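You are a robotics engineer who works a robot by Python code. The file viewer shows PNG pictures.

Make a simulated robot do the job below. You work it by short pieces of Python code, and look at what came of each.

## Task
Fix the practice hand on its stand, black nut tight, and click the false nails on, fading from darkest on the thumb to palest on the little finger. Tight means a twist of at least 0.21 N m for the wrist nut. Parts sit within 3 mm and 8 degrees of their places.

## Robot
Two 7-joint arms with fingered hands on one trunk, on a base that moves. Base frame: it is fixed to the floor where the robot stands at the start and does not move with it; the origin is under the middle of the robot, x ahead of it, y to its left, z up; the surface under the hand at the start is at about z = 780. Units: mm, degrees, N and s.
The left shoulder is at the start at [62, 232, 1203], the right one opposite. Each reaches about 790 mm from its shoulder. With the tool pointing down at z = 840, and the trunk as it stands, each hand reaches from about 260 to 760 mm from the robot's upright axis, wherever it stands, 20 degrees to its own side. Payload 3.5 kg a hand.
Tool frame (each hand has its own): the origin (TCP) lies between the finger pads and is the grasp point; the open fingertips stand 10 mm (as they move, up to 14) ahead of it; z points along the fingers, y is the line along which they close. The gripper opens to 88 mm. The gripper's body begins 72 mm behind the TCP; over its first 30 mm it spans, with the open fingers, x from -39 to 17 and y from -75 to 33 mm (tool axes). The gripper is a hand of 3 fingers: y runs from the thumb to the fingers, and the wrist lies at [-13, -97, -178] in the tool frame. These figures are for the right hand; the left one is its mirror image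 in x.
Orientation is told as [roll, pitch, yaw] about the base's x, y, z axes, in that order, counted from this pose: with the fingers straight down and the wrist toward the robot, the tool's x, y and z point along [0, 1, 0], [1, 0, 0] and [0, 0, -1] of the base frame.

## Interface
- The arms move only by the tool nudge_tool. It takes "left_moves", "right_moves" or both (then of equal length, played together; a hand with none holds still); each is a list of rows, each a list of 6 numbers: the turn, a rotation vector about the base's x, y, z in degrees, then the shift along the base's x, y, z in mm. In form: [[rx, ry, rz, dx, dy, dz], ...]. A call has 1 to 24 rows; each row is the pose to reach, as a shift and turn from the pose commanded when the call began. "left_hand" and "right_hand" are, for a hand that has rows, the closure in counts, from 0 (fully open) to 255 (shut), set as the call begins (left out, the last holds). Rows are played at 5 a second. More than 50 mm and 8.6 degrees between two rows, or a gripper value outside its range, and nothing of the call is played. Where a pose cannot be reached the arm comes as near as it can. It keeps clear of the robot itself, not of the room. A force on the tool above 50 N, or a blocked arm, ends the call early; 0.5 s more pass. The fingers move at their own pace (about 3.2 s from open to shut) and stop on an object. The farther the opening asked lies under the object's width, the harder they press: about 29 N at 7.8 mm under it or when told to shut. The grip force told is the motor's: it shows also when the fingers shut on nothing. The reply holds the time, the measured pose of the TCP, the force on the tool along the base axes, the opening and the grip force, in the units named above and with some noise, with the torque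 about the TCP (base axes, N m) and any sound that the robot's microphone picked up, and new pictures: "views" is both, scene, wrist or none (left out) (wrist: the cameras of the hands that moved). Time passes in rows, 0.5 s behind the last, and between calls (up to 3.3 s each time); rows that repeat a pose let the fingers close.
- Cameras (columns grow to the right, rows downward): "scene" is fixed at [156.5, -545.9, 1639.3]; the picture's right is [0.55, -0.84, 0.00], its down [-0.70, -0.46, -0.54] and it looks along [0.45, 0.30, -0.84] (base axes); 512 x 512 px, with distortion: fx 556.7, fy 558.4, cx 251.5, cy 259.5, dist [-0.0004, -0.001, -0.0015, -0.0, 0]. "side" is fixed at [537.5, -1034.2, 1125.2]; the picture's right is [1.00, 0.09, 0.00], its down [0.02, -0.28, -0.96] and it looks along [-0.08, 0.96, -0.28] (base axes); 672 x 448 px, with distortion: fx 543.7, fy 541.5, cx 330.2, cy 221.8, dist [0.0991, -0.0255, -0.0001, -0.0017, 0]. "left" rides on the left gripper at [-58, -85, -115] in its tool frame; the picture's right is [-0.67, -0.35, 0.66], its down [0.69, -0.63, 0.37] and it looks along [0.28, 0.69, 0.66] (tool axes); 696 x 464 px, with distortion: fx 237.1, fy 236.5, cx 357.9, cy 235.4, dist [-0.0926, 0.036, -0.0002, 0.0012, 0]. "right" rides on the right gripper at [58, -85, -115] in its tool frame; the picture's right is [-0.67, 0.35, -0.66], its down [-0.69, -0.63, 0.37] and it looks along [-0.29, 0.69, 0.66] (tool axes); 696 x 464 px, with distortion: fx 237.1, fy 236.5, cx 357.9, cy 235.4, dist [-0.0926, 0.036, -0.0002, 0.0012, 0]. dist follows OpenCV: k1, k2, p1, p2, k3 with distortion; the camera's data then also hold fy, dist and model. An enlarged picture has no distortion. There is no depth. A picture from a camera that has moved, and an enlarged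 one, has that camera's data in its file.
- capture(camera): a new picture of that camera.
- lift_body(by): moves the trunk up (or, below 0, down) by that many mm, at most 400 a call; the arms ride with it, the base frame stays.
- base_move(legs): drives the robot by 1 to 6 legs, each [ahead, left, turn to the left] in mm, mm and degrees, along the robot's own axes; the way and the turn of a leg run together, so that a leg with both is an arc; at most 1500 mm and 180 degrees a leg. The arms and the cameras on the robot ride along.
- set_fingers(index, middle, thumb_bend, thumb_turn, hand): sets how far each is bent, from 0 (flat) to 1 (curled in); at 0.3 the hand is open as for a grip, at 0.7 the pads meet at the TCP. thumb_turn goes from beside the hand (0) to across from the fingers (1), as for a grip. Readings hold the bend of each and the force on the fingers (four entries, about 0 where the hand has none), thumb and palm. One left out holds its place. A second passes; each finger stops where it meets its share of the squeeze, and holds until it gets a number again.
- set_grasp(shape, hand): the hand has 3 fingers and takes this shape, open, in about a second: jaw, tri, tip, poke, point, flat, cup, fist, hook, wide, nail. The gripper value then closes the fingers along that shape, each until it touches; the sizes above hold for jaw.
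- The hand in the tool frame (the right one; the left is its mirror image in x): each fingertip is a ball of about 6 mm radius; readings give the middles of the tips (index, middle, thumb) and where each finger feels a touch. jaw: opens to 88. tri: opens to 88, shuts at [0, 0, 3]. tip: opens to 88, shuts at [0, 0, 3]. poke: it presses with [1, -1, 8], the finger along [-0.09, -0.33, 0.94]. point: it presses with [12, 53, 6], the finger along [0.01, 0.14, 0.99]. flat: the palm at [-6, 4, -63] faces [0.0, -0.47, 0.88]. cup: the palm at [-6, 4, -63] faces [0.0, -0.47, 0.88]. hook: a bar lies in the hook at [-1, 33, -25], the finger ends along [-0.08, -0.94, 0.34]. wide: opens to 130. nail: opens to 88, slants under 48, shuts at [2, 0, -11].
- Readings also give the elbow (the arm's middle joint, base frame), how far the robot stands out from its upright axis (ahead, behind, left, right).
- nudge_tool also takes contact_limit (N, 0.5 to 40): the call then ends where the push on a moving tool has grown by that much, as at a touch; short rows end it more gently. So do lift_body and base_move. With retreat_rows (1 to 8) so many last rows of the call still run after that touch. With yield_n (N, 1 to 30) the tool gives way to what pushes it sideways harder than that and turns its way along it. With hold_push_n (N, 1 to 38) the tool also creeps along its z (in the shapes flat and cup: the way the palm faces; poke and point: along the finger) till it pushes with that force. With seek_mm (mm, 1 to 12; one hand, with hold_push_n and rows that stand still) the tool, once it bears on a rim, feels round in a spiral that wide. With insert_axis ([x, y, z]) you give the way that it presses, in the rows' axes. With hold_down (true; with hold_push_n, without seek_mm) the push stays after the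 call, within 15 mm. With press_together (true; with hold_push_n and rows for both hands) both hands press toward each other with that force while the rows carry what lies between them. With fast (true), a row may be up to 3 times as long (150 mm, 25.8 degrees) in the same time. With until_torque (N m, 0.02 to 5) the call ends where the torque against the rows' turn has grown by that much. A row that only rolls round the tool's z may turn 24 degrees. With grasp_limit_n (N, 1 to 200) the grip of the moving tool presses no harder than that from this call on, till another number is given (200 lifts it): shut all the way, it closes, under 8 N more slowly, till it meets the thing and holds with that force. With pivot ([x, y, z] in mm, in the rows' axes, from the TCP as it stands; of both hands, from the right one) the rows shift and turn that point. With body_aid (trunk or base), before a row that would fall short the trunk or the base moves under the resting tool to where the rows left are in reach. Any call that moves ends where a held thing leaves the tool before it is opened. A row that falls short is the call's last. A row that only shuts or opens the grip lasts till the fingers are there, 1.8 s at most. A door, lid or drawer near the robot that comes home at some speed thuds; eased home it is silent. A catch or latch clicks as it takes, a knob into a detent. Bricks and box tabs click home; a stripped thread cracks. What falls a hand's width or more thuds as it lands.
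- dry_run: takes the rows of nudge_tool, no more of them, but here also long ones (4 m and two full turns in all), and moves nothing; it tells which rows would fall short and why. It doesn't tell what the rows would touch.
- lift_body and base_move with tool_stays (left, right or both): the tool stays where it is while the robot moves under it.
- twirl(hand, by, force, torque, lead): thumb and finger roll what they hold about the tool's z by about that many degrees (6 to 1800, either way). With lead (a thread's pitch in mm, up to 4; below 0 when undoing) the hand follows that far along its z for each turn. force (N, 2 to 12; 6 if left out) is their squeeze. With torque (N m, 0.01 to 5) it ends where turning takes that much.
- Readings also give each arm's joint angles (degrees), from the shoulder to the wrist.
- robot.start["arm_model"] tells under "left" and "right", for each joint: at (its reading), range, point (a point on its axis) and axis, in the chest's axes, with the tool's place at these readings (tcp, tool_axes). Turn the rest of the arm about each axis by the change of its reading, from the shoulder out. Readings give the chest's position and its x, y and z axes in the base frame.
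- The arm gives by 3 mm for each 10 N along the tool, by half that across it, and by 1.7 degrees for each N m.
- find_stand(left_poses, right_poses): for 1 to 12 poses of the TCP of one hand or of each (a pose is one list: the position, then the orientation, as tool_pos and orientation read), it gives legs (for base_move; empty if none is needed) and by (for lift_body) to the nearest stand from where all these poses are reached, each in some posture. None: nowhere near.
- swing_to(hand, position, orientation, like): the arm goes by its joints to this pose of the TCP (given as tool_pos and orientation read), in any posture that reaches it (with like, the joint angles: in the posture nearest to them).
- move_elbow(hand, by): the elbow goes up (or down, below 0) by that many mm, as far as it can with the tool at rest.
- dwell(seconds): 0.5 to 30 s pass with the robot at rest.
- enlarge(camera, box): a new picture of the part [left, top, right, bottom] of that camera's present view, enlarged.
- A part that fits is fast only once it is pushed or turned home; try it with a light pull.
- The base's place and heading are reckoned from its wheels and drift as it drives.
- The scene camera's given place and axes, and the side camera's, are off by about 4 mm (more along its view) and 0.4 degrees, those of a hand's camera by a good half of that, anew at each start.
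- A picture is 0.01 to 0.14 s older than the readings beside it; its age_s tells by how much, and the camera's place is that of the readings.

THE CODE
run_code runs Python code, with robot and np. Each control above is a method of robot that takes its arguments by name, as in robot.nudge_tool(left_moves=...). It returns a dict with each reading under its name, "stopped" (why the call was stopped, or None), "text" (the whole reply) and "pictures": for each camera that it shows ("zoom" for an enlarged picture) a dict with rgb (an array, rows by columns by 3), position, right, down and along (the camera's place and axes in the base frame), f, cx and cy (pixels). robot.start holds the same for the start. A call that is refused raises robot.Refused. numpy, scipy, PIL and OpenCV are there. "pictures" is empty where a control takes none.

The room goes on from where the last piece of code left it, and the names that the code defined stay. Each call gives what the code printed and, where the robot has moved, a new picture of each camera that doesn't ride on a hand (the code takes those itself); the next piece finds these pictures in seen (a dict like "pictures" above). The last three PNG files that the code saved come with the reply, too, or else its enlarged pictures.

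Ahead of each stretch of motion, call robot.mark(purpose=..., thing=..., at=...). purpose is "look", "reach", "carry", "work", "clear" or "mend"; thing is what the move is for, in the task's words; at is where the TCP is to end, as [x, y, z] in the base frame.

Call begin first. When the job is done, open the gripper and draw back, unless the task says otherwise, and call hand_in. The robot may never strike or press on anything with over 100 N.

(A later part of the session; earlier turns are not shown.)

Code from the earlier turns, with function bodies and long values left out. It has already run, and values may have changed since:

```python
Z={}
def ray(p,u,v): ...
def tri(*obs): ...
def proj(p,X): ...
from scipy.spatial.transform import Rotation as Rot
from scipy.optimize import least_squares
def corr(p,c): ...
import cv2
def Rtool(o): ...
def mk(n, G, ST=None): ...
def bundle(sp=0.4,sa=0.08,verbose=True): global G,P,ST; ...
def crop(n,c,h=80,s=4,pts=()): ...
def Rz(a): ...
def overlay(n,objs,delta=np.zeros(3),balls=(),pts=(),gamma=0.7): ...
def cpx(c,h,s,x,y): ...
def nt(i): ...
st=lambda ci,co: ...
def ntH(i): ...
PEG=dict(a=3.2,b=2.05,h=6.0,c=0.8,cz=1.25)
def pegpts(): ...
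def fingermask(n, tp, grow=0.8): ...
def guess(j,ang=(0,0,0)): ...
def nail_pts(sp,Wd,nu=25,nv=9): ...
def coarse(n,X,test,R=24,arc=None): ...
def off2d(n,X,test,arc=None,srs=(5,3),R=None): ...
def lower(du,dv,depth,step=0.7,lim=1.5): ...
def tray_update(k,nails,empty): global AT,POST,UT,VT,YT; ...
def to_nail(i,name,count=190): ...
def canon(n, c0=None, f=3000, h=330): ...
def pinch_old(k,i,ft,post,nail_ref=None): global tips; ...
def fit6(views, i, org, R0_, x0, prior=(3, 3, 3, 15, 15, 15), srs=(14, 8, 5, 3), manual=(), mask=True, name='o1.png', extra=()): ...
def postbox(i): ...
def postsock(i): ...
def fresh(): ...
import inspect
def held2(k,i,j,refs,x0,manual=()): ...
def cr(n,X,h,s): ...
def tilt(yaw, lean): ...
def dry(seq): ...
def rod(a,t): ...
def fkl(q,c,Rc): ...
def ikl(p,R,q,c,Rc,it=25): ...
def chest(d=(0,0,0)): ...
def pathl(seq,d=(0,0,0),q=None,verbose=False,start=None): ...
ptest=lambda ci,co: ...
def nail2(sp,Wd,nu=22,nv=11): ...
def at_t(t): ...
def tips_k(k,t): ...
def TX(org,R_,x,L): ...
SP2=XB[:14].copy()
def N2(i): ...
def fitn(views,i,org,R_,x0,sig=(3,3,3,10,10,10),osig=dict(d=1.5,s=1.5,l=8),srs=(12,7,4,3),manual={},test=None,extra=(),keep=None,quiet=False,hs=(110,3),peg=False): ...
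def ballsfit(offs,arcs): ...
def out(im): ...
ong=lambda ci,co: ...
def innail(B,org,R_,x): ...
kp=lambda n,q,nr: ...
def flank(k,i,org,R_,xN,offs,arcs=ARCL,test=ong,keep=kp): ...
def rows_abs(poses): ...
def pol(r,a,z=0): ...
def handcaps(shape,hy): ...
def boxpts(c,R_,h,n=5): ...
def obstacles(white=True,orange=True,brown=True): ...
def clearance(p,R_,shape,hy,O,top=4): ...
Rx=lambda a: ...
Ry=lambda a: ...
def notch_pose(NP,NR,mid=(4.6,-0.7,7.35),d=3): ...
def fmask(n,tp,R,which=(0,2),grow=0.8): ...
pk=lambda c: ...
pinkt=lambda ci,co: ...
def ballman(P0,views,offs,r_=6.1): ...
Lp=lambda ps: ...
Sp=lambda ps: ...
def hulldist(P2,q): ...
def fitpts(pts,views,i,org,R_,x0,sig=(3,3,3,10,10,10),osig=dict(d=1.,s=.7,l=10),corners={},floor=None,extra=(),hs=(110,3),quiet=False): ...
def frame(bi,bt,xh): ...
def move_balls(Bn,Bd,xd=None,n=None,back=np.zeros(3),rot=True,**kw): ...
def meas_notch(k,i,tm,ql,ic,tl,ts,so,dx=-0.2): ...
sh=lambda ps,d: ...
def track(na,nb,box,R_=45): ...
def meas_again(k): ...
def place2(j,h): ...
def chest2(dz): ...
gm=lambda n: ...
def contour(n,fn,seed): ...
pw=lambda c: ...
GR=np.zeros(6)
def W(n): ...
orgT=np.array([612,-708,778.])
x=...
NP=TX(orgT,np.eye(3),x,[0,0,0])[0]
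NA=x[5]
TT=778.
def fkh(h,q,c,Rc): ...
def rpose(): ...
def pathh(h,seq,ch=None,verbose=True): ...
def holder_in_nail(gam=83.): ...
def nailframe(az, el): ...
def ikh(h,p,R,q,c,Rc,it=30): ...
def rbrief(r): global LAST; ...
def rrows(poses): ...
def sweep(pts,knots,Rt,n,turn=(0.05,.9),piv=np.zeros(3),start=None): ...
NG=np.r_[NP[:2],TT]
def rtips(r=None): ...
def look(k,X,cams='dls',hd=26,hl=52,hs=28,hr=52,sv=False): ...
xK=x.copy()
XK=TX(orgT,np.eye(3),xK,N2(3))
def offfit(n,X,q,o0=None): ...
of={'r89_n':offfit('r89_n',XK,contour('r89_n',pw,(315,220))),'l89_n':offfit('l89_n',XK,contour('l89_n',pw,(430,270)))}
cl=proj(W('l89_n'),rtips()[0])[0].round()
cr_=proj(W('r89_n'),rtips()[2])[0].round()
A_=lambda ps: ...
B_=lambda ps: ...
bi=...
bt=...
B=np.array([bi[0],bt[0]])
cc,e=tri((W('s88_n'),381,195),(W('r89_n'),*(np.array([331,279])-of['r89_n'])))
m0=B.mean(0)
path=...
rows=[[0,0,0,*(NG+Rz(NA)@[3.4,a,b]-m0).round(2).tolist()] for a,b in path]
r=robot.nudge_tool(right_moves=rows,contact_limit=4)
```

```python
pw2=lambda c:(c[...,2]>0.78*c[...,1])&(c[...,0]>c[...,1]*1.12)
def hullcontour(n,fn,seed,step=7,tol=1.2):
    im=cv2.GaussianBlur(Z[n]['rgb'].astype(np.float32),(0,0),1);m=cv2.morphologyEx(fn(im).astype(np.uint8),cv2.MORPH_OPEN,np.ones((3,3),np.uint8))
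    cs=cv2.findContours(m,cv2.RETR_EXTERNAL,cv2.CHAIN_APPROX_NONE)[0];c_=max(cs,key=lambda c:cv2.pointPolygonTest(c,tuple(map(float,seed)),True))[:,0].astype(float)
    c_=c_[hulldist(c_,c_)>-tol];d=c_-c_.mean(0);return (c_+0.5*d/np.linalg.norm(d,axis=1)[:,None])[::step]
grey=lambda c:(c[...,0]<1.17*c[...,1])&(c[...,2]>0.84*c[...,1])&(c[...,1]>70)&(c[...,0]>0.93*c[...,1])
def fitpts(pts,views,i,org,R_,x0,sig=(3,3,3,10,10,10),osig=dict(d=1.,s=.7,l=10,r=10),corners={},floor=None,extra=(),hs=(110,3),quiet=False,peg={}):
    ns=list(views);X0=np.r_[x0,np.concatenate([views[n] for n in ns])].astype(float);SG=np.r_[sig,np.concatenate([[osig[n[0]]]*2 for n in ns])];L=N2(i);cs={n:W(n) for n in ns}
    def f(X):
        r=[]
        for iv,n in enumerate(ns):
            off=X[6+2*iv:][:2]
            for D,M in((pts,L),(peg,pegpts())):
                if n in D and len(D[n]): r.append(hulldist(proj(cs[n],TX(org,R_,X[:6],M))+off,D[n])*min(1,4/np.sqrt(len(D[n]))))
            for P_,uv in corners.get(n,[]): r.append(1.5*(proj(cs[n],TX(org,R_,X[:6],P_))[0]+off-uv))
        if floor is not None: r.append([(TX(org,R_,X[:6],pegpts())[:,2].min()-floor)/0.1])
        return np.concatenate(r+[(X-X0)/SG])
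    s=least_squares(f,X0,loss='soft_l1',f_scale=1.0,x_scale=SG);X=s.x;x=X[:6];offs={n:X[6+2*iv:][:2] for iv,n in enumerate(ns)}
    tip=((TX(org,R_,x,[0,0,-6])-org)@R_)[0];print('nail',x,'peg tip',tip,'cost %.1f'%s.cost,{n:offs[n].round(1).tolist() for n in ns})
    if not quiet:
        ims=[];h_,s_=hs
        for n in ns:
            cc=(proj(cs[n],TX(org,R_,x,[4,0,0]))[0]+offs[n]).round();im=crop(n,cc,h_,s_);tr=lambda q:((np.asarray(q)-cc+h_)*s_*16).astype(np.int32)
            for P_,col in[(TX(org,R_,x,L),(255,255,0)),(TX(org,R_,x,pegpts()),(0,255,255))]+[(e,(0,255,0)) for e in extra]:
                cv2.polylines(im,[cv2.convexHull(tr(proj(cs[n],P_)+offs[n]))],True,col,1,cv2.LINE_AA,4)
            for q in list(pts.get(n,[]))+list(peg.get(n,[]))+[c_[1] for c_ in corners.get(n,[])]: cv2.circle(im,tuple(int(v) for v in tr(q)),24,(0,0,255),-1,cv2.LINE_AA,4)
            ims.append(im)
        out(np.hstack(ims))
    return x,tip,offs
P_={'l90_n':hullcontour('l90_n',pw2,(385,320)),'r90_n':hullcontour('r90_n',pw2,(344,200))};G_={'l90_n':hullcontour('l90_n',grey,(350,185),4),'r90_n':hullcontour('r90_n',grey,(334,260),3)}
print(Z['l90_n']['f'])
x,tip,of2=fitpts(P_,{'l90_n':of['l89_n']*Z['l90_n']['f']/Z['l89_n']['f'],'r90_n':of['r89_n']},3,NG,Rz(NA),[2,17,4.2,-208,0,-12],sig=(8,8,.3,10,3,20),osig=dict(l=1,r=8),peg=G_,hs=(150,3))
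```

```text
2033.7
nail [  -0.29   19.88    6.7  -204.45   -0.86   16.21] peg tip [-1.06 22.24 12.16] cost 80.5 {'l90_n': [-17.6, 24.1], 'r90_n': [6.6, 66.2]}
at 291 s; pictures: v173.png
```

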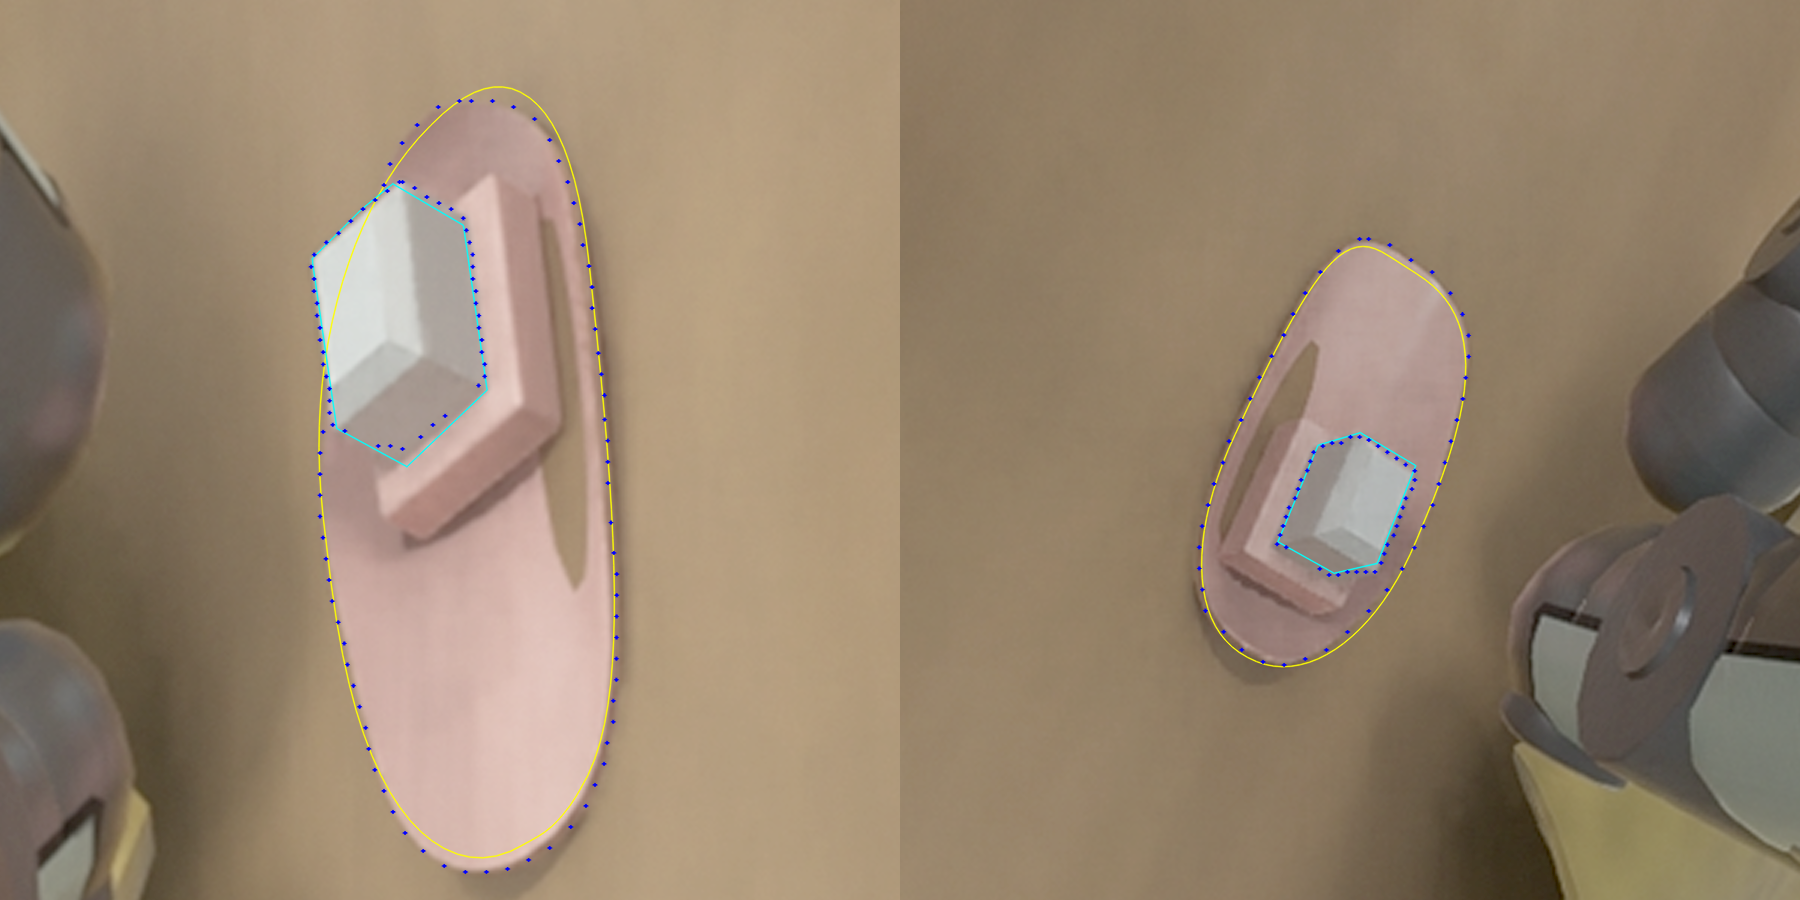

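```python
SP2[0],SP2[1],SP2[2]=-8.8,18.45,2.1
src=inspect.getsource(fitpts).replace("return np.concatenate(r+[(X-X0)/SG])","r=np.concatenate(r);return np.r_[np.sign(r)*np.sqrt(2*(np.sqrt(1+r*r)-1)+1e-12),(X-X0)/SG]").replace("loss='soft_l1',f_scale=1.0,","");exec(src)
x,tip,of2=fitpts(P_,{'l90_n':of['l89_n'],'r90_n':of['r89_n']},3,NG,Rz(NA),[0,17,4.2,-205,0,16],sig=(8,8,.1,10,3,20),osig=dict(l=.5,r=6),peg=G_,quiet=True)
NP=TX(NG,Rz(NA),x,[0,0,0])[0];NA=NA+x[5];NG=np.r_[NP[:2],TT];print(NP,NA)
# the fingers have not moved in the hand: carry their outline over to the new pictures
def carry_px(na,nb,q):
    a,b=Z[na],Z[nb];Ra=Rtool(at_t(TK_[na])['right_orientation']);Rb=Rtool(at_t(TK_[nb])['right_orientation']);return [proj(W(nb),np.array(b['position'])+100*Rb@Ra.T@ray(W(na),*p)[1])[0] for p in q]
TK_={'r89_n':288.1,'r90_n':291.3}
qi=B_([(1348,225),(1339,290),(1355,345),(1400,390),(1530,388)]);qt=B_([(1370,406),(1310,408),(1250,435),(1205,480),(1183,520),(1180,590)])
bi=ballman(rtips()[0],{'l90_n':[(207,293),(225,289),(245,297),(258,312),(264,335)],'r90_n':carry_px('r89_n','r90_n',qi)},of2)
bt=ballman(rtips()[2],{'l90_n':[(175,260),(195,272),(215,268),(238,248),(252,215),(256,185)],'r90_n':carry_px('r89_n','r90_n',qt)},of2)
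B=np.array([bi[0],bt[0]]);print(bi[1],bt[1],(B-NG)@Rz(NA),'readings',(rtips()[[0,2]]-NG)@Rz(NA))
DR=(B-rtips()[[0,2]]).mean(0);print('seen minus read',DR)
p,R=rpose();IBr=(B[0]-DR-p)@R;Rt=tilt(NA,58);at=lambda a,b,u=0.5:NG+Rz(NA)@[u,a,b]-DR
ps=sweep([at(9,22),at(14,14),at(13,9.6)],[0,.55,.85,1],Rt,8,turn=(0,.85),piv=IBr,start=rpose())
ps+=[(at(a,b,u)-Rt@IBr,Rt) for a,b,u in[(11,9,.5),(9,9.3,.5),(7,10.4,.5),(5,11.6,.5),(3.2,12.8,.5),(2,16,2),(0,18.5,5),(-2.5,19,7.8)]]
tx=robot.dry_run(right_moves=rrows(ps))['text'];assert tx.startswith('every'),tx
assert max(bi[1],bt[1])<0.9 and np.linalg.norm(DR)<6
r=robot.nudge_tool(right_moves=rrows(ps),contact_limit=4);rbrief(r)
look(91,NG+Rz(NA)@[3,-3,8],'rl',hr=52,hs=26,hl=26)
out(np.hstack([overlay(f'{c}91_n',[],gamma=.6)[:460] for c in 'lr']))
```

```text
nail [  -2.18   15.59    4.26 -205.13    0.62   14.47] peg tip [-2.76 18.07  9.69] cost 56.6 {'l90_n': [-17.4, 23.5], 'r90_n': [12.8, 43.4]}
[ 601.13 -702.27  782.26] 78.98945051837894
0.38 0.29 [[12.15 -7.77 23.94]
 [-3.26 -5.25 23.31]] readings [[10.73 -8.91 26.56]
 [-3.63 -5.72 26.65]]
seen minus read [-0.62  1.03 -2.98]
t: 295.0 | tool_pos: [604.8, -703.4, 803.3] | orientation: [-57.8, -0.5, 80.1] | wrist_force: [-1.2, -0.5, 0.6] | ft_torque: [0.03, -0.01, -0.01] | finger_gap: 3.3 | gripper_force: 0.0 | finger forces: [0.1, 0.1, 0.1, 0.0, 0.1, 0.0] | fingertips: [[0.8, 7.1, 3.6], [-6.5, -2.7, -40.4], [0.3, -7.6, 3.5]] | joint angles: [37.4, 43.5, -21.4, 83.8, 98.9, -44.3, -100.8] | elbow: [153.2, -784.3, 906.2]
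at 295 s; pictures: scene, side, v174.png
```

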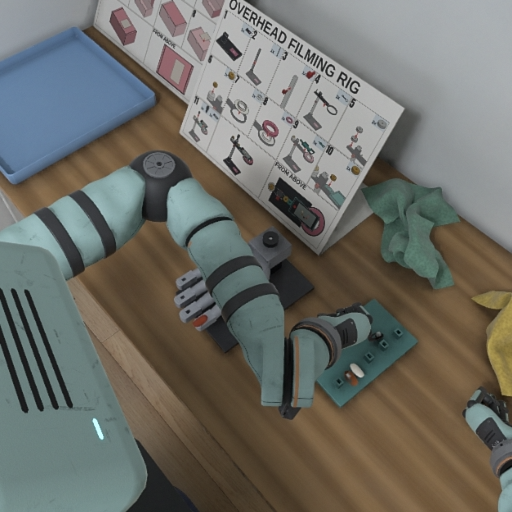

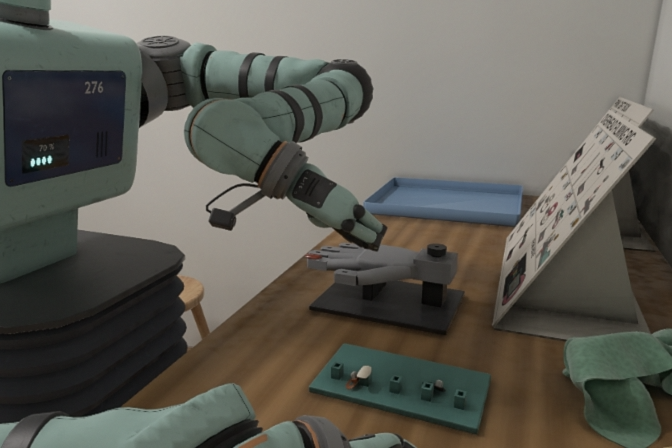

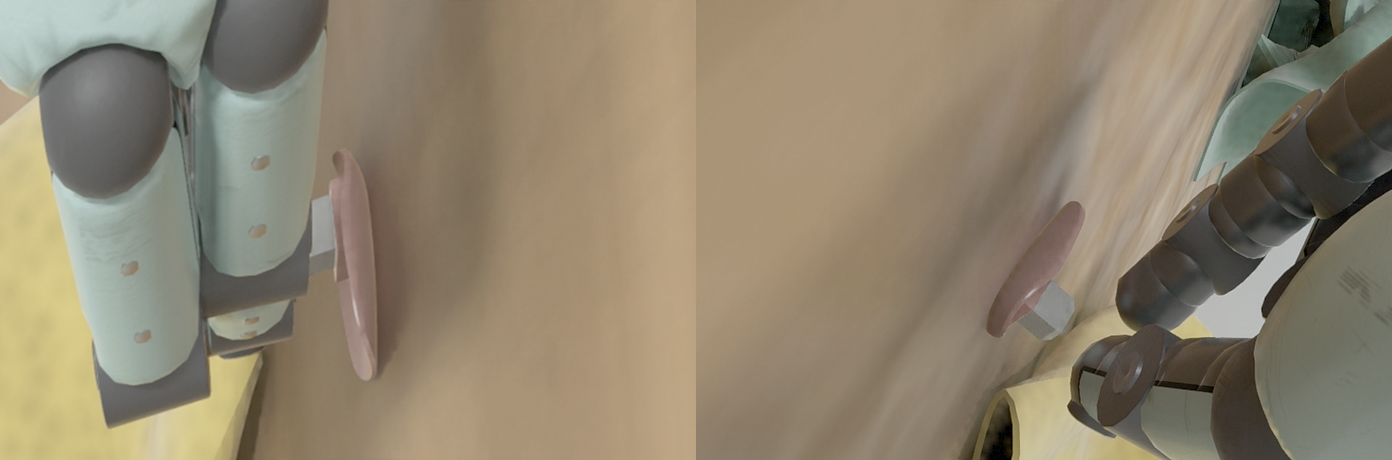

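```python
look(91,NG+Rz(NA)@[3,-3,8],'s',hs=22)
out(np.hstack([cr('r91_n',NP+[3,0,8],110,3),crop('l91_n',(340,262),132,2)[:,:].repeat(1,0)[:528] if False else cv2.resize(crop('l91_n',(340,262),132,3),(660,660)),cv2.resize(overlay('s91_n',[],gamma=.6),(660,660))]))
pw3=lambda c:(c[...,2]>0.8*c[...,1])&(c[...,0]>c[...,1]*1.15)
P_={'l91_n':hullcontour('l91_n',pw3,(360,300)),'r91_n':hullcontour('r91_n',pw3,(345,260))};G_={'r91_n':hullcontour('r91_n',grey,(352,310),3)}
G_['r91_n']=G_['r91_n'][(G_['r91_n']-[340,300])@[.75,.66]>3]
x,tip,of3=fitpts(P_,{'l91_n':of2['l90_n']*Z['l91_n']['f']/Z['l90_n']['f'],'r91_n':of2['r90_n']*Z['r91_n']['f']/Z['r90_n']['f']},3,NG,Rz(NA),[0,-4,4.2,-155,0,0],sig=(8,8,.1,2,1,20),osig=dict(l=.5,r=10),peg=G_,hs=(150,3))
```

```text
nail [  -0.85   -5.39    4.21 -145.33   -2.01   -0.44] peg tip [-1.05 -8.8   9.14] cost 719.2 {'l91_n': [-16.0, 21.8], 'r91_n': [22.8, 54.0]}
at 295 s; pictures: v175.png, v176.png
```

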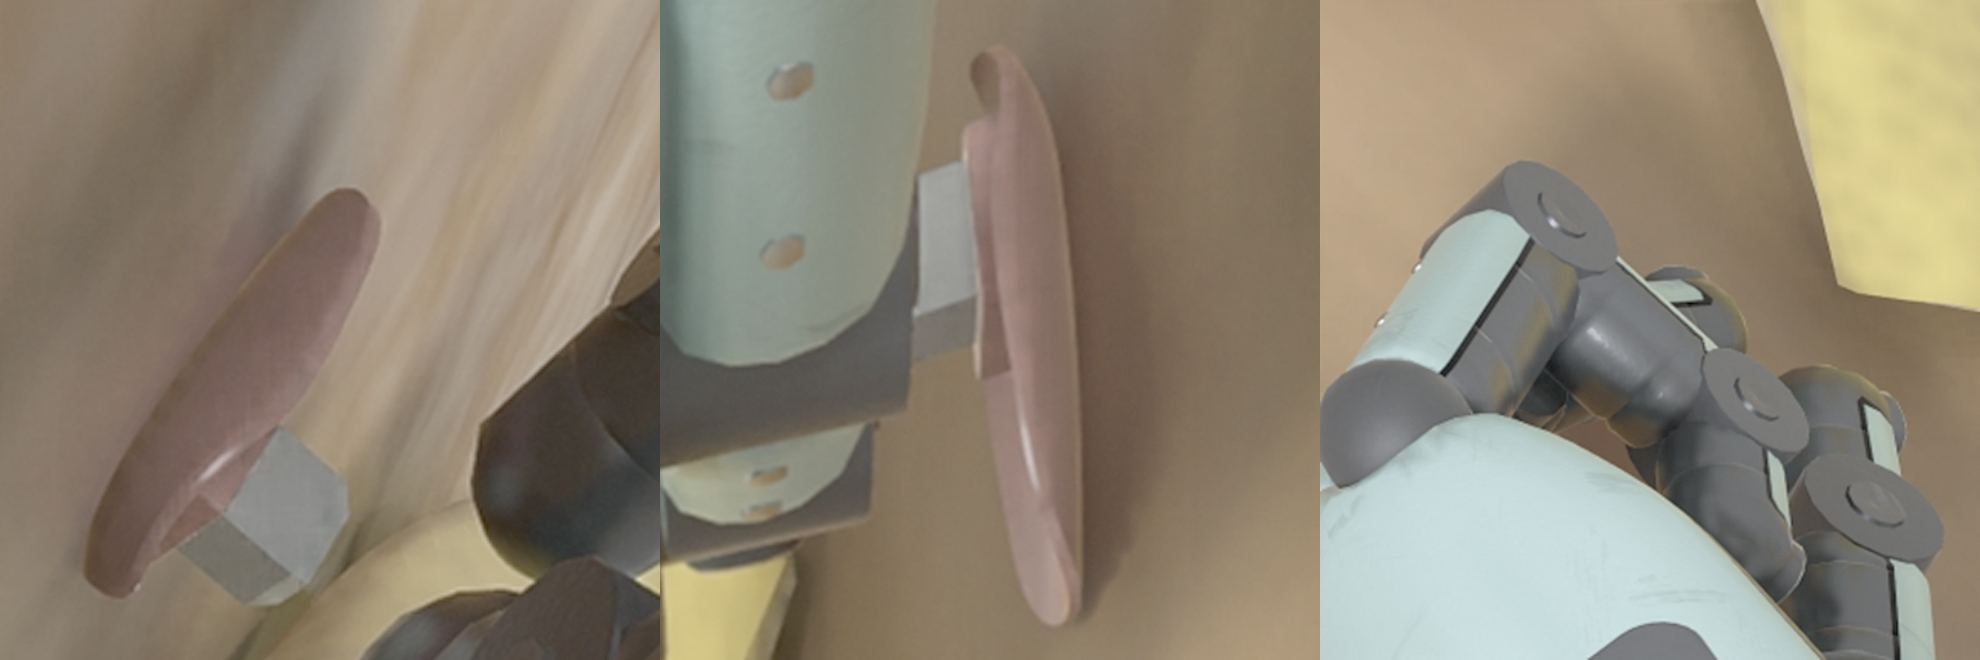

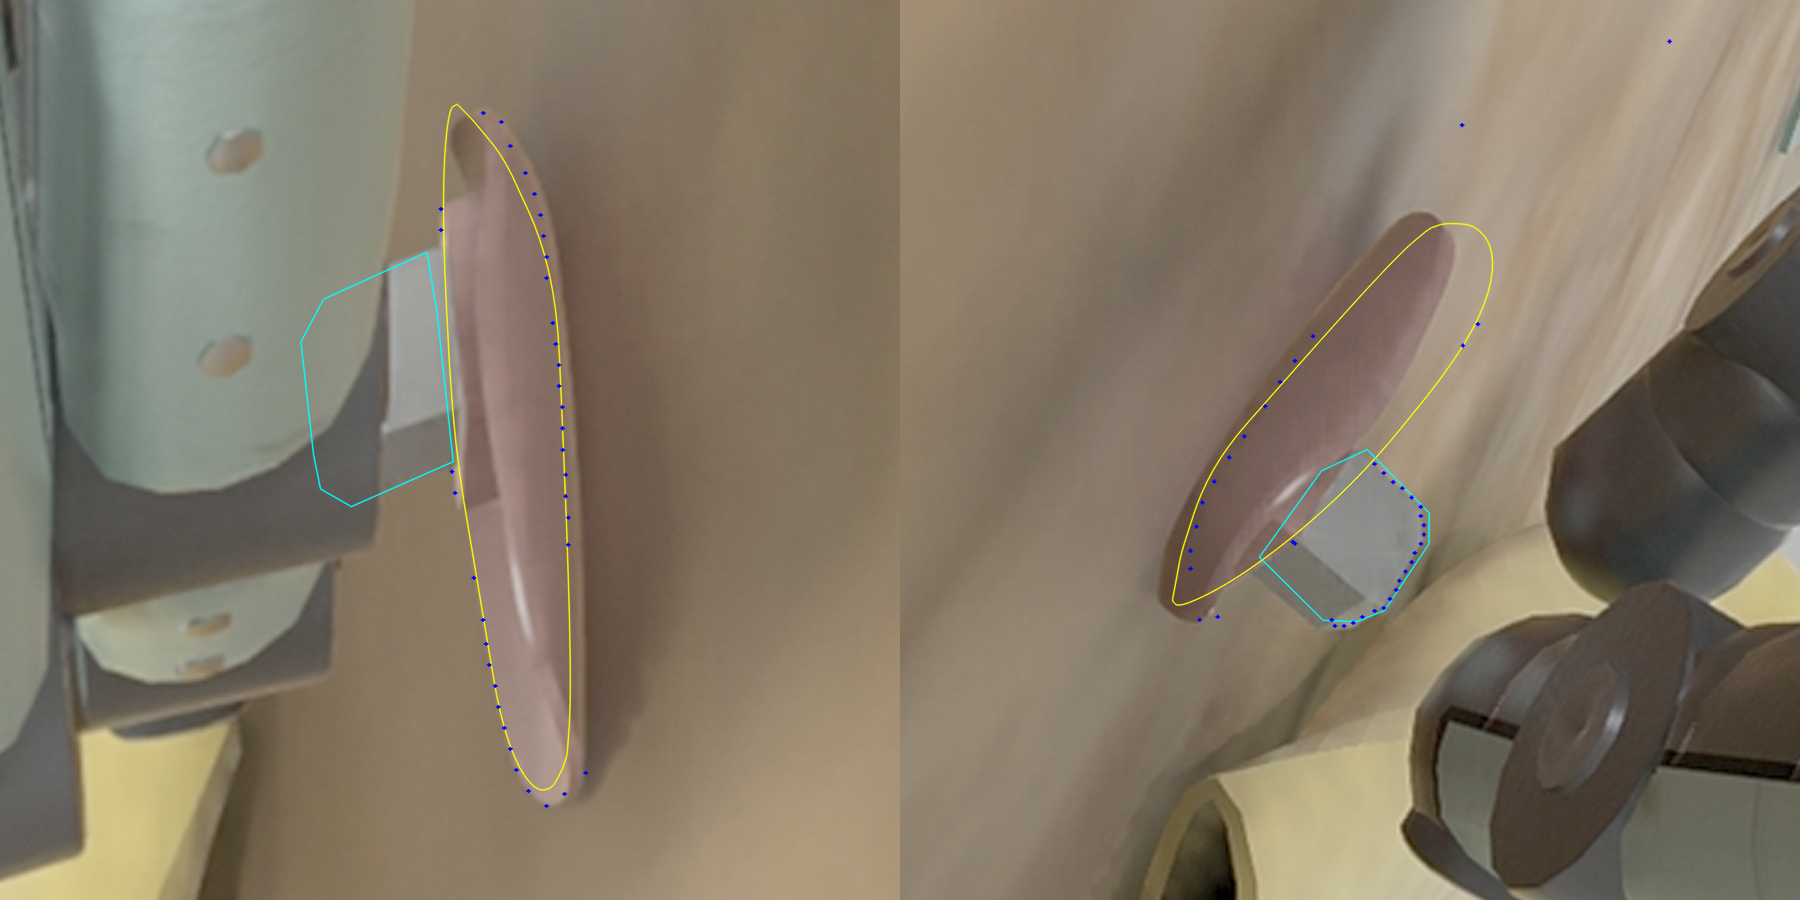

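```python
c91=proj(W('r91_n'),NP+[3,0,8])[0].round()
Rp=lambda ps:np.array([cpx(c91,110,3,*p) for p in ps]);Lq=lambda ps:np.array([cpx((340,262),132,2.5,p[0]-660,p[1]) for p in ps]);Sq=lambda ps:np.array([((p[0]-1320)*512/660,p[1]*512/660) for p in ps])
a,b,h,c,cz=[PEG[k] for k in('a','b','h','c','cz')]
P_={'l91_n':Lq([(997,43),(1020,55),(1045,100),(1065,180),(1076,300),(1081,450),(1082,580),(1075,615),(1055,627),(1030,600),(1012,545),(995,460),(975,55)]),
    'r91_n':Rp([(345,188),(320,200),(280,245),(220,320),(160,395),(115,470),(88,530),(85,575),(105,597),(128,594),(378,215),(378,250),(355,300),(320,365)])}
G_={'r91_n':Rp([(283,427),(347,482),(347,520),(310,585),(285,602),(248,606),(178,545)])}
C_={'l91_n':list(zip([[-a,-b,0],[a,-b,0]],Lq([(966,160),(977,293)]))),'r91_n':list(zip([[-a,-b,0],[-a,-b,-h+cz]],Rp([(222,513),(290,573)])))}
x,tip,of3=fitpts(P_,{'l91_n':of2['l90_n']*Z['l91_n']['f']/Z['l90_n']['f'],'r91_n':of2['r90_n']*Z['r91_n']['f']/Z['r90_n']['f']},3,NG,Rz(NA),[0,-4,4.2,-155,0,0],sig=(8,8,.1,2,1,20),osig=dict(l=.5,r=10),peg=G_,corners=C_,hs=(150,3))
NP2=TX(NG,Rz(NA),x,[0,0,0])[0];NA2=NA+x[5];NR=Rz(NA)@Rot.from_euler('xyz',x[3:],degrees=True).as_matrix();print(NP2,NA2)
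TK_['r91_n']=295.0;of3['s91_n']=np.array([0,2.7])
bi=ballman(rtips()[0],{'s91_n':Sq([(1715,283),(1738,305),(1748,335),(1743,352)]),'r91_n':carry_px('r89_n','r91_n',qi)},of3)
bt=ballman(rtips()[2],{'s91_n':Sq([(1785,375),(1810,365),(1840,365),(1868,380),(1884,400)]),'r91_n':carry_px('r89_n','r91_n',qt)},of3)
B=np.array([bi[0],bt[0]]);print(bi[1],bt[1],(B-np.r_[NP2[:2],TT])@Rz(NA2),'readings',(rtips()[[0,2]]-np.r_[NP2[:2],TT])@Rz(NA2),'seen-read',B-rtips()[[0,2]])
```

```text
nail [  -0.23   -4.38    4.21 -153.56    1.14   -2.75] peg tip [-0.26 -7.05  9.58] cost 53.5 {'l91_n': [-16.0, 21.9], 'r91_n': [15.8, 62.8]}
[ 605.39 -703.33  782.21] 76.23888547581025
0.68 0.79 [[ 8.58  1.69 21.17]
 [-6.96 -0.64 20.96]] readings [[ 7.08 -1.58 22.77]
 [-7.58 -2.75 23.11]] seen-read [[-2.82  2.24 -1.6 ]
 [-1.9   1.1  -2.15]]
at 295 s; pictures: v177.png
```

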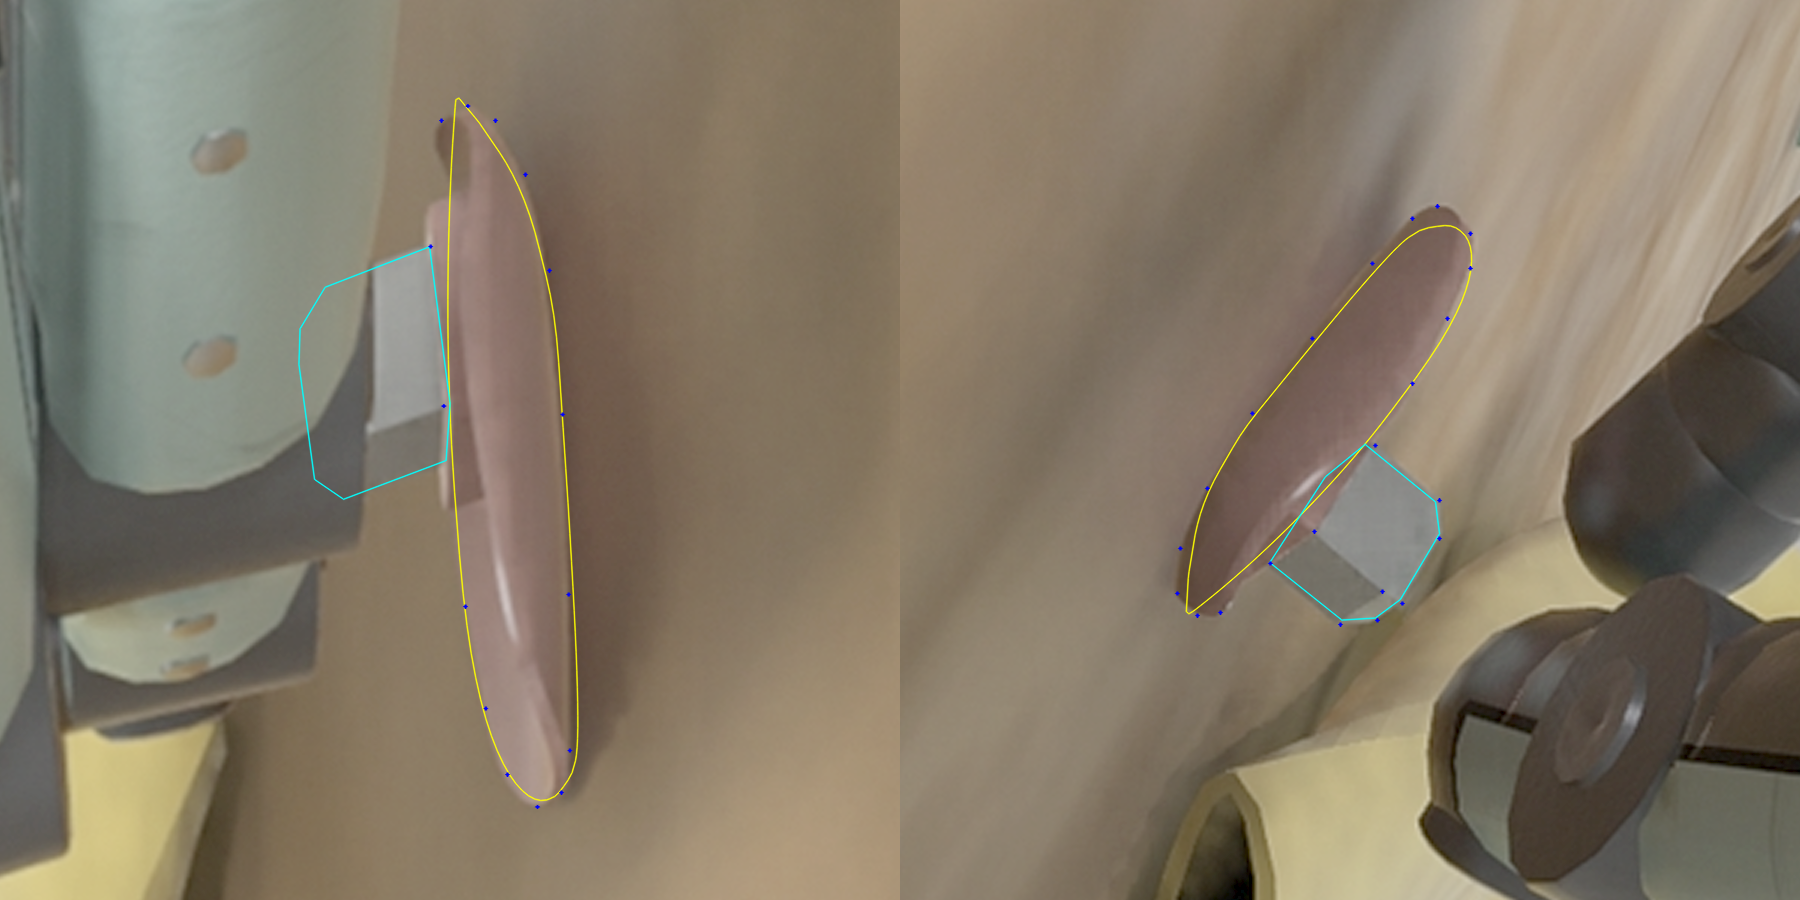

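```python
NP,NA=NP2,NA2;NG=np.r_[NP[:2],TT]
def rcamR(p):
    M=np.array([[-0.67,-0.69,-0.29],[0.35,-0.63,0.695],[-0.66,0.37,0.66]]);u_,_,v_=np.linalg.svd(np.c_[p['right'],p['down'],p['along']]@M.T);return u_@v_
def W(n):
    if n[0]=='r': return corr(Z[n],np.r_[rcamR(Z[n])@GR[:3],0,0,0])
    return mk(n,G,ST)
def fG(g):
    GR[:3]=g;c_=W('r91_n');return np.r_[hulldist(proj(c_,NP+N2(3)@NR.T),P_['r91_n']),hulldist(proj(c_,NP+pegpts()@NR.T),G_['r91_n']),g/8]
GR[:3]=least_squares(fG,[.1,.1,.1]).x;print(GR);of3['r91_n']=np.zeros(2)
bi=ballman(rtips()[0],{'s91_n':Sq([(1715,283),(1738,305),(1748,335),(1743,352)]),'r91_n':Rp([(485,425),(472,480),(480,530),(505,562),(530,578)])},of3)
bt=ballman(rtips()[2],{'s91_n':Sq([(1785,375),(1810,365),(1840,365),(1868,380),(1884,400)]),'r91_n':Rp([(520,591),(470,591),(420,607),(385,632),(362,658)])},of3)
B=np.array([bi[0],bt[0]]);print(bi[1],bt[1],(B-NG)@Rz(NA),B-rtips()[[0,2]])
def rmove(Bn,mid,rv=(0,0,0),n=None,**kw):
    p,R=rpose();rv=np.radians(rv);m0=Bn.mean(0);d=mid-m0;L=np.linalg.norm(d);n=n or (1 if L<2 else 2 if L<5 else 5);rows=[]
    for t in np.arange(1,n+1)/n:
        e=.4*t+.6*(3*t*t-2*t**3);a_=min(1,e*1.6);rows.append(np.r_[np.degrees(rv)*a_,m0+d*[a_,a_,e]+Rot.from_rotvec(rv*a_).as_matrix()@(p-m0)-p].round(3).tolist())
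    r=robot.nudge_tool(right_moves=rows,**kw);rbrief(r);return r
PG=NP+NR@[0,-0.4,-4.7];robot.mark(purpose='reach',thing='pink false nail',at=(PG+[0,0,4]).round(1).tolist())
r=rmove(B,PG+[0,0,2.3],rv=[0,0,-7],n=6,right_hand=210,contact_limit=3)
look(92,PG,'rsl',hr=40,hs=22,hl=26)
out(np.hstack([cr('r92_n',PG,150,3),cr('s92_n',PG,150,3)]))
```

```text
[6.76 7.86 2.02 0.   0.   0.  ]
0.38 0.99 [[ 8.37  1.31 20.68]
 [-6.67 -0.75 20.45]] [[-2.5   1.95 -2.08]
 [-1.73  1.36 -2.67]]
t: 296.5 | tool_pos: [606.1, -705.1, 793.0] | orientation: [-58.0, -0.4, 73.0] | wrist_force: [-0.3, -0.1, 0.5] | ft_torque: [-0.01, 0.05, -0.01] | finger_gap: 14.1 | gripper_force: 0.1 | finger forces: [0.0, 0.0, 0.1, 0.0, 0.1, 0.0] | fingertips: [[-0.4, 12.4, 2.8], [-6.5, -2.7, -40.4], [0.4, -14.0, 2.4]] | joint angles: [36.1, 42.4, -23.1, 86.1, 83.8, -37.4, -89.0] | elbow: [150.7, -783.2, 898.6]
at 297 s; pictures: scene, side, v178.png
```

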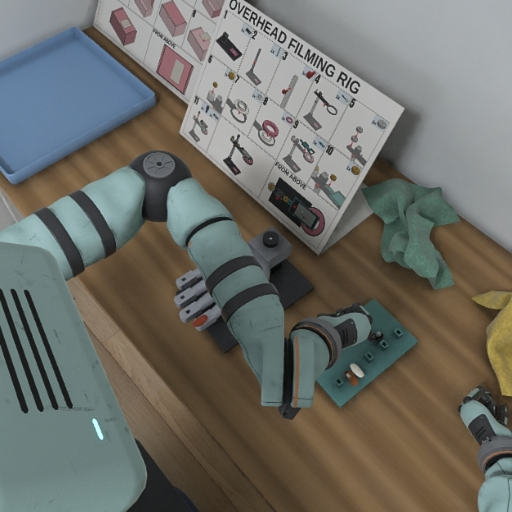

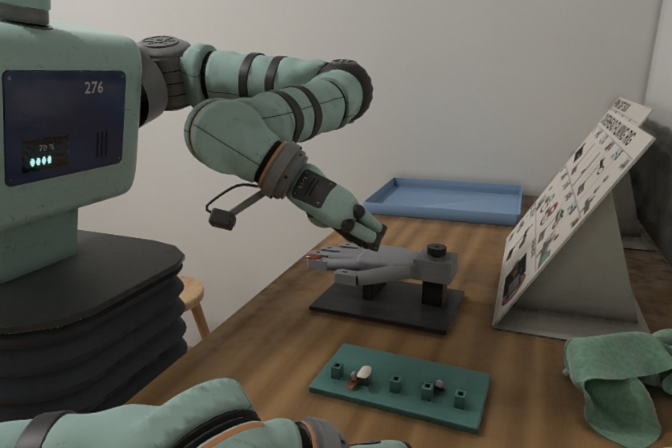

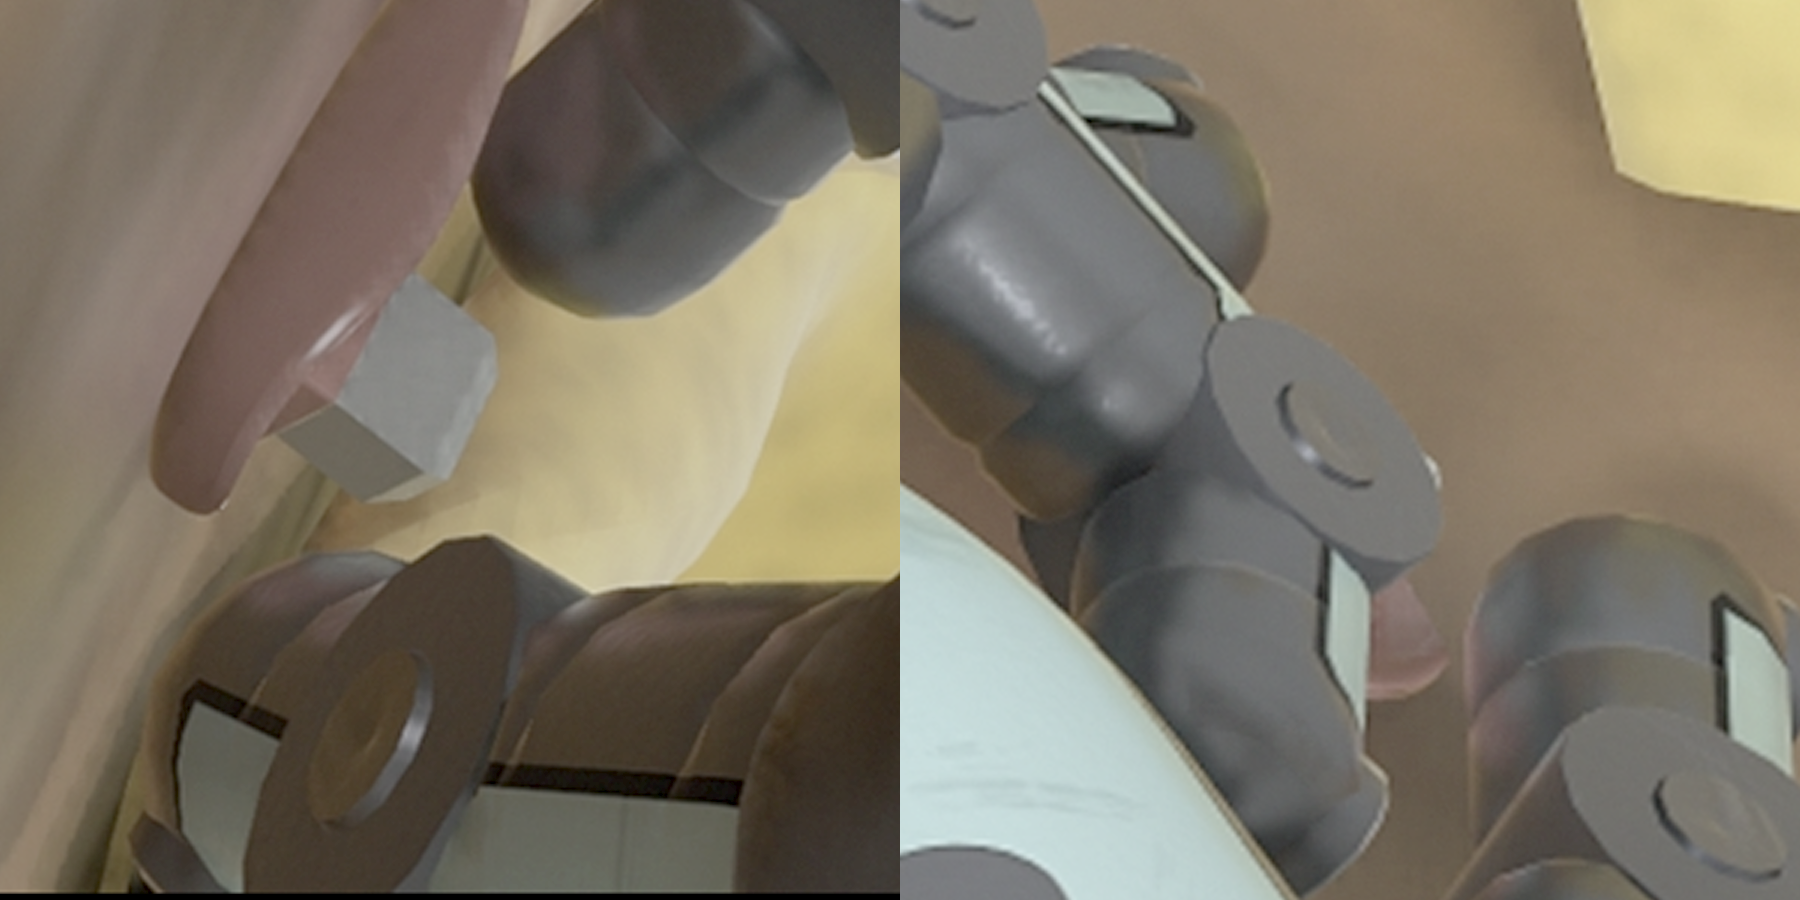

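```python
def P2(n,X,h,s,x0=0):
    c_=proj(W(n),X)[0].round();return lambda ps:np.array([cpx(c_,h,s,p[0]-x0,p[1]) for p in ps])
RF=dict(peg=[(413,273),(490,335),(497,375),(448,478),(410,498),(365,501),(280,435)],ri=[(500,100),(473,170),(480,235),(520,285),(580,316),(650,313),(700,282)],rt=[(400,560),(350,552),(295,555),(235,585),(190,635),(155,695),(145,760)],
 si=[(1205,90),(1245,135),(1270,205),(1262,260),(1243,292)],st=[(1475,595),(1505,550),(1560,522),(1615,514),(1690,527),(1740,560),(1768,605)])
Rp=P2('r92_n',PG,150,3);Sq=P2('s92_n',PG,150,3,900)
so=offfit('s92_n',NP+N2(3)@NR.T,Sq([(1412,585),(1435,630),(1447,662),(1425,690),(1385,698)]),[0,2.7]);print('scene off',so,'peg corner',hulldist(proj(W('s92_n'),NP+pegpts()@NR.T)+so,Sq([(1439,470),(1428,457)])),hulldist(proj(W('s92_n'),NP+pegpts()@NR.T)+[0,2.7],Sq([(1439,470),(1428,457)])))
def meas_peg(k,F,so):
    nr,ns=f'r{k}_n',f's{k}_n';Rp=P2(nr,PG,150,3);Sq=P2(ns,PG,150,3,900);o={nr:offfit(nr,NP+pegpts()@NR.T,Rp(F['peg'])),ns:so}
    b=[ballman(rtips()[j],{nr:Rp(F[a]),ns:Sq(F[c])},o) for j,a,c in((0,'ri','si'),(2,'rt','st'))];B=np.array([q[0] for q in b])
    print(o[nr],[q[1] for q in b],'nail frame',(B-NP)@NR,'heights',B[:,2]-NP[2]+4.2);return B
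B=meas_peg(92,RF,np.array([0,2.7]));B=meas_peg(92,RF,so)
```

```text
scene off [-2.96  2.93] peg corner [6.3  3.94] [3.38 1.88]
[ -5.09 -12.48] [np.float64(0.6), np.float64(0.53)] nail frame [[ 13.92  -0.38  -7.64]
 [-13.03  -0.52  -6.1 ]] heights [10.94 10.15]
[ -5.09 -12.48] [np.float64(0.73), np.float64(0.71)] nail frame [[ 13.83  -0.22  -7.78]
 [-13.12  -0.33  -6.19]] heights [10.99 10.14]
at 297 s; pictures: none, as the robot has not moved
```

```python
r=rmove(B,B.mean(0)+NR@[-0.3,0,1.8],n=2,contact_limit=2)
look(93,PG,'rs',hr=40,hs=22,hl=26)
def track(na,nb,box,X,h=150,R_=40,Xb=None):
    A=cr(na,X,h,3);B_=cr(nb,X if Xb is None else Xb,h,3);x0,y0,x1,y1=box;Bp=cv2.copyMakeBorder(B_,3*R_,3*R_,3*R_,3*R_,cv2.BORDER_REPLICATE)
    m=cv2.matchTemplate(Bp[y0:y1+6*R_,x0:x1+6*R_],A[y0:y1,x0:x1],cv2.TM_CCOEFF_NORMED);_,sc,_,l=cv2.minMaxLoc(m);print(np.array(l)-3*R_,round(sc,3),end='; ');return np.array(l)-3*R_
def again_peg(k):
    dn=track('r92_n',f'r{k}_n',(250,290,480,500),PG);df=track('r92_n',f'r{k}_n',(180,600,700,860),PG);ds=track('s92_n',f's{k}_n',(20,100,520,560),PG)
    F=dict(peg=sh(RF['peg'],dn),ri=sh(RF['ri'],df),rt=sh(RF['rt'],df),si=sh(RF['si'],ds),st=sh(RF['st'],ds));return meas_peg(k,F,np.array([0,2.7]))
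B=again_peg(93)
out(np.hstack([cr('r93_n',PG,150,3),cr('s93_n',PG,150,3)]))
```

```text
t: 297.1 | tool_pos: [606.1, -703.5, 792.1] | orientation: [-58.0, -0.4, 73.0] | wrist_force: [-0.8, -0.2, -0.7] | ft_torque: [0.0, 0.02, 0.01] | finger_gap: 14.1 | gripper_force: 0.0 | finger forces: [0.1, 0.1, 0.1, 0.1, 0.1, 0.1] | fingertips: [[-0.4, 12.4, 2.8], [-6.5, -2.7, -40.4], [0.4, -14.0, 2.4]] | joint angles: [35.9, 42.5, -23.1, 86.3, 83.8, -37.3, -89.0] | elbow: [149.8, -780.9, 900.0]
[ 4 11] 0.959; [-26  -6] 0.978; [-16  36] 0.964; [-4.37 -8.36] [np.float64(0.6), np.float64(0.54)] nail frame [[ 13.43  -0.97  -5.97]
 [-13.54  -1.08  -4.45]] heights [9.71 8.93]
at 297 s; pictures: scene, side, v179.png
```

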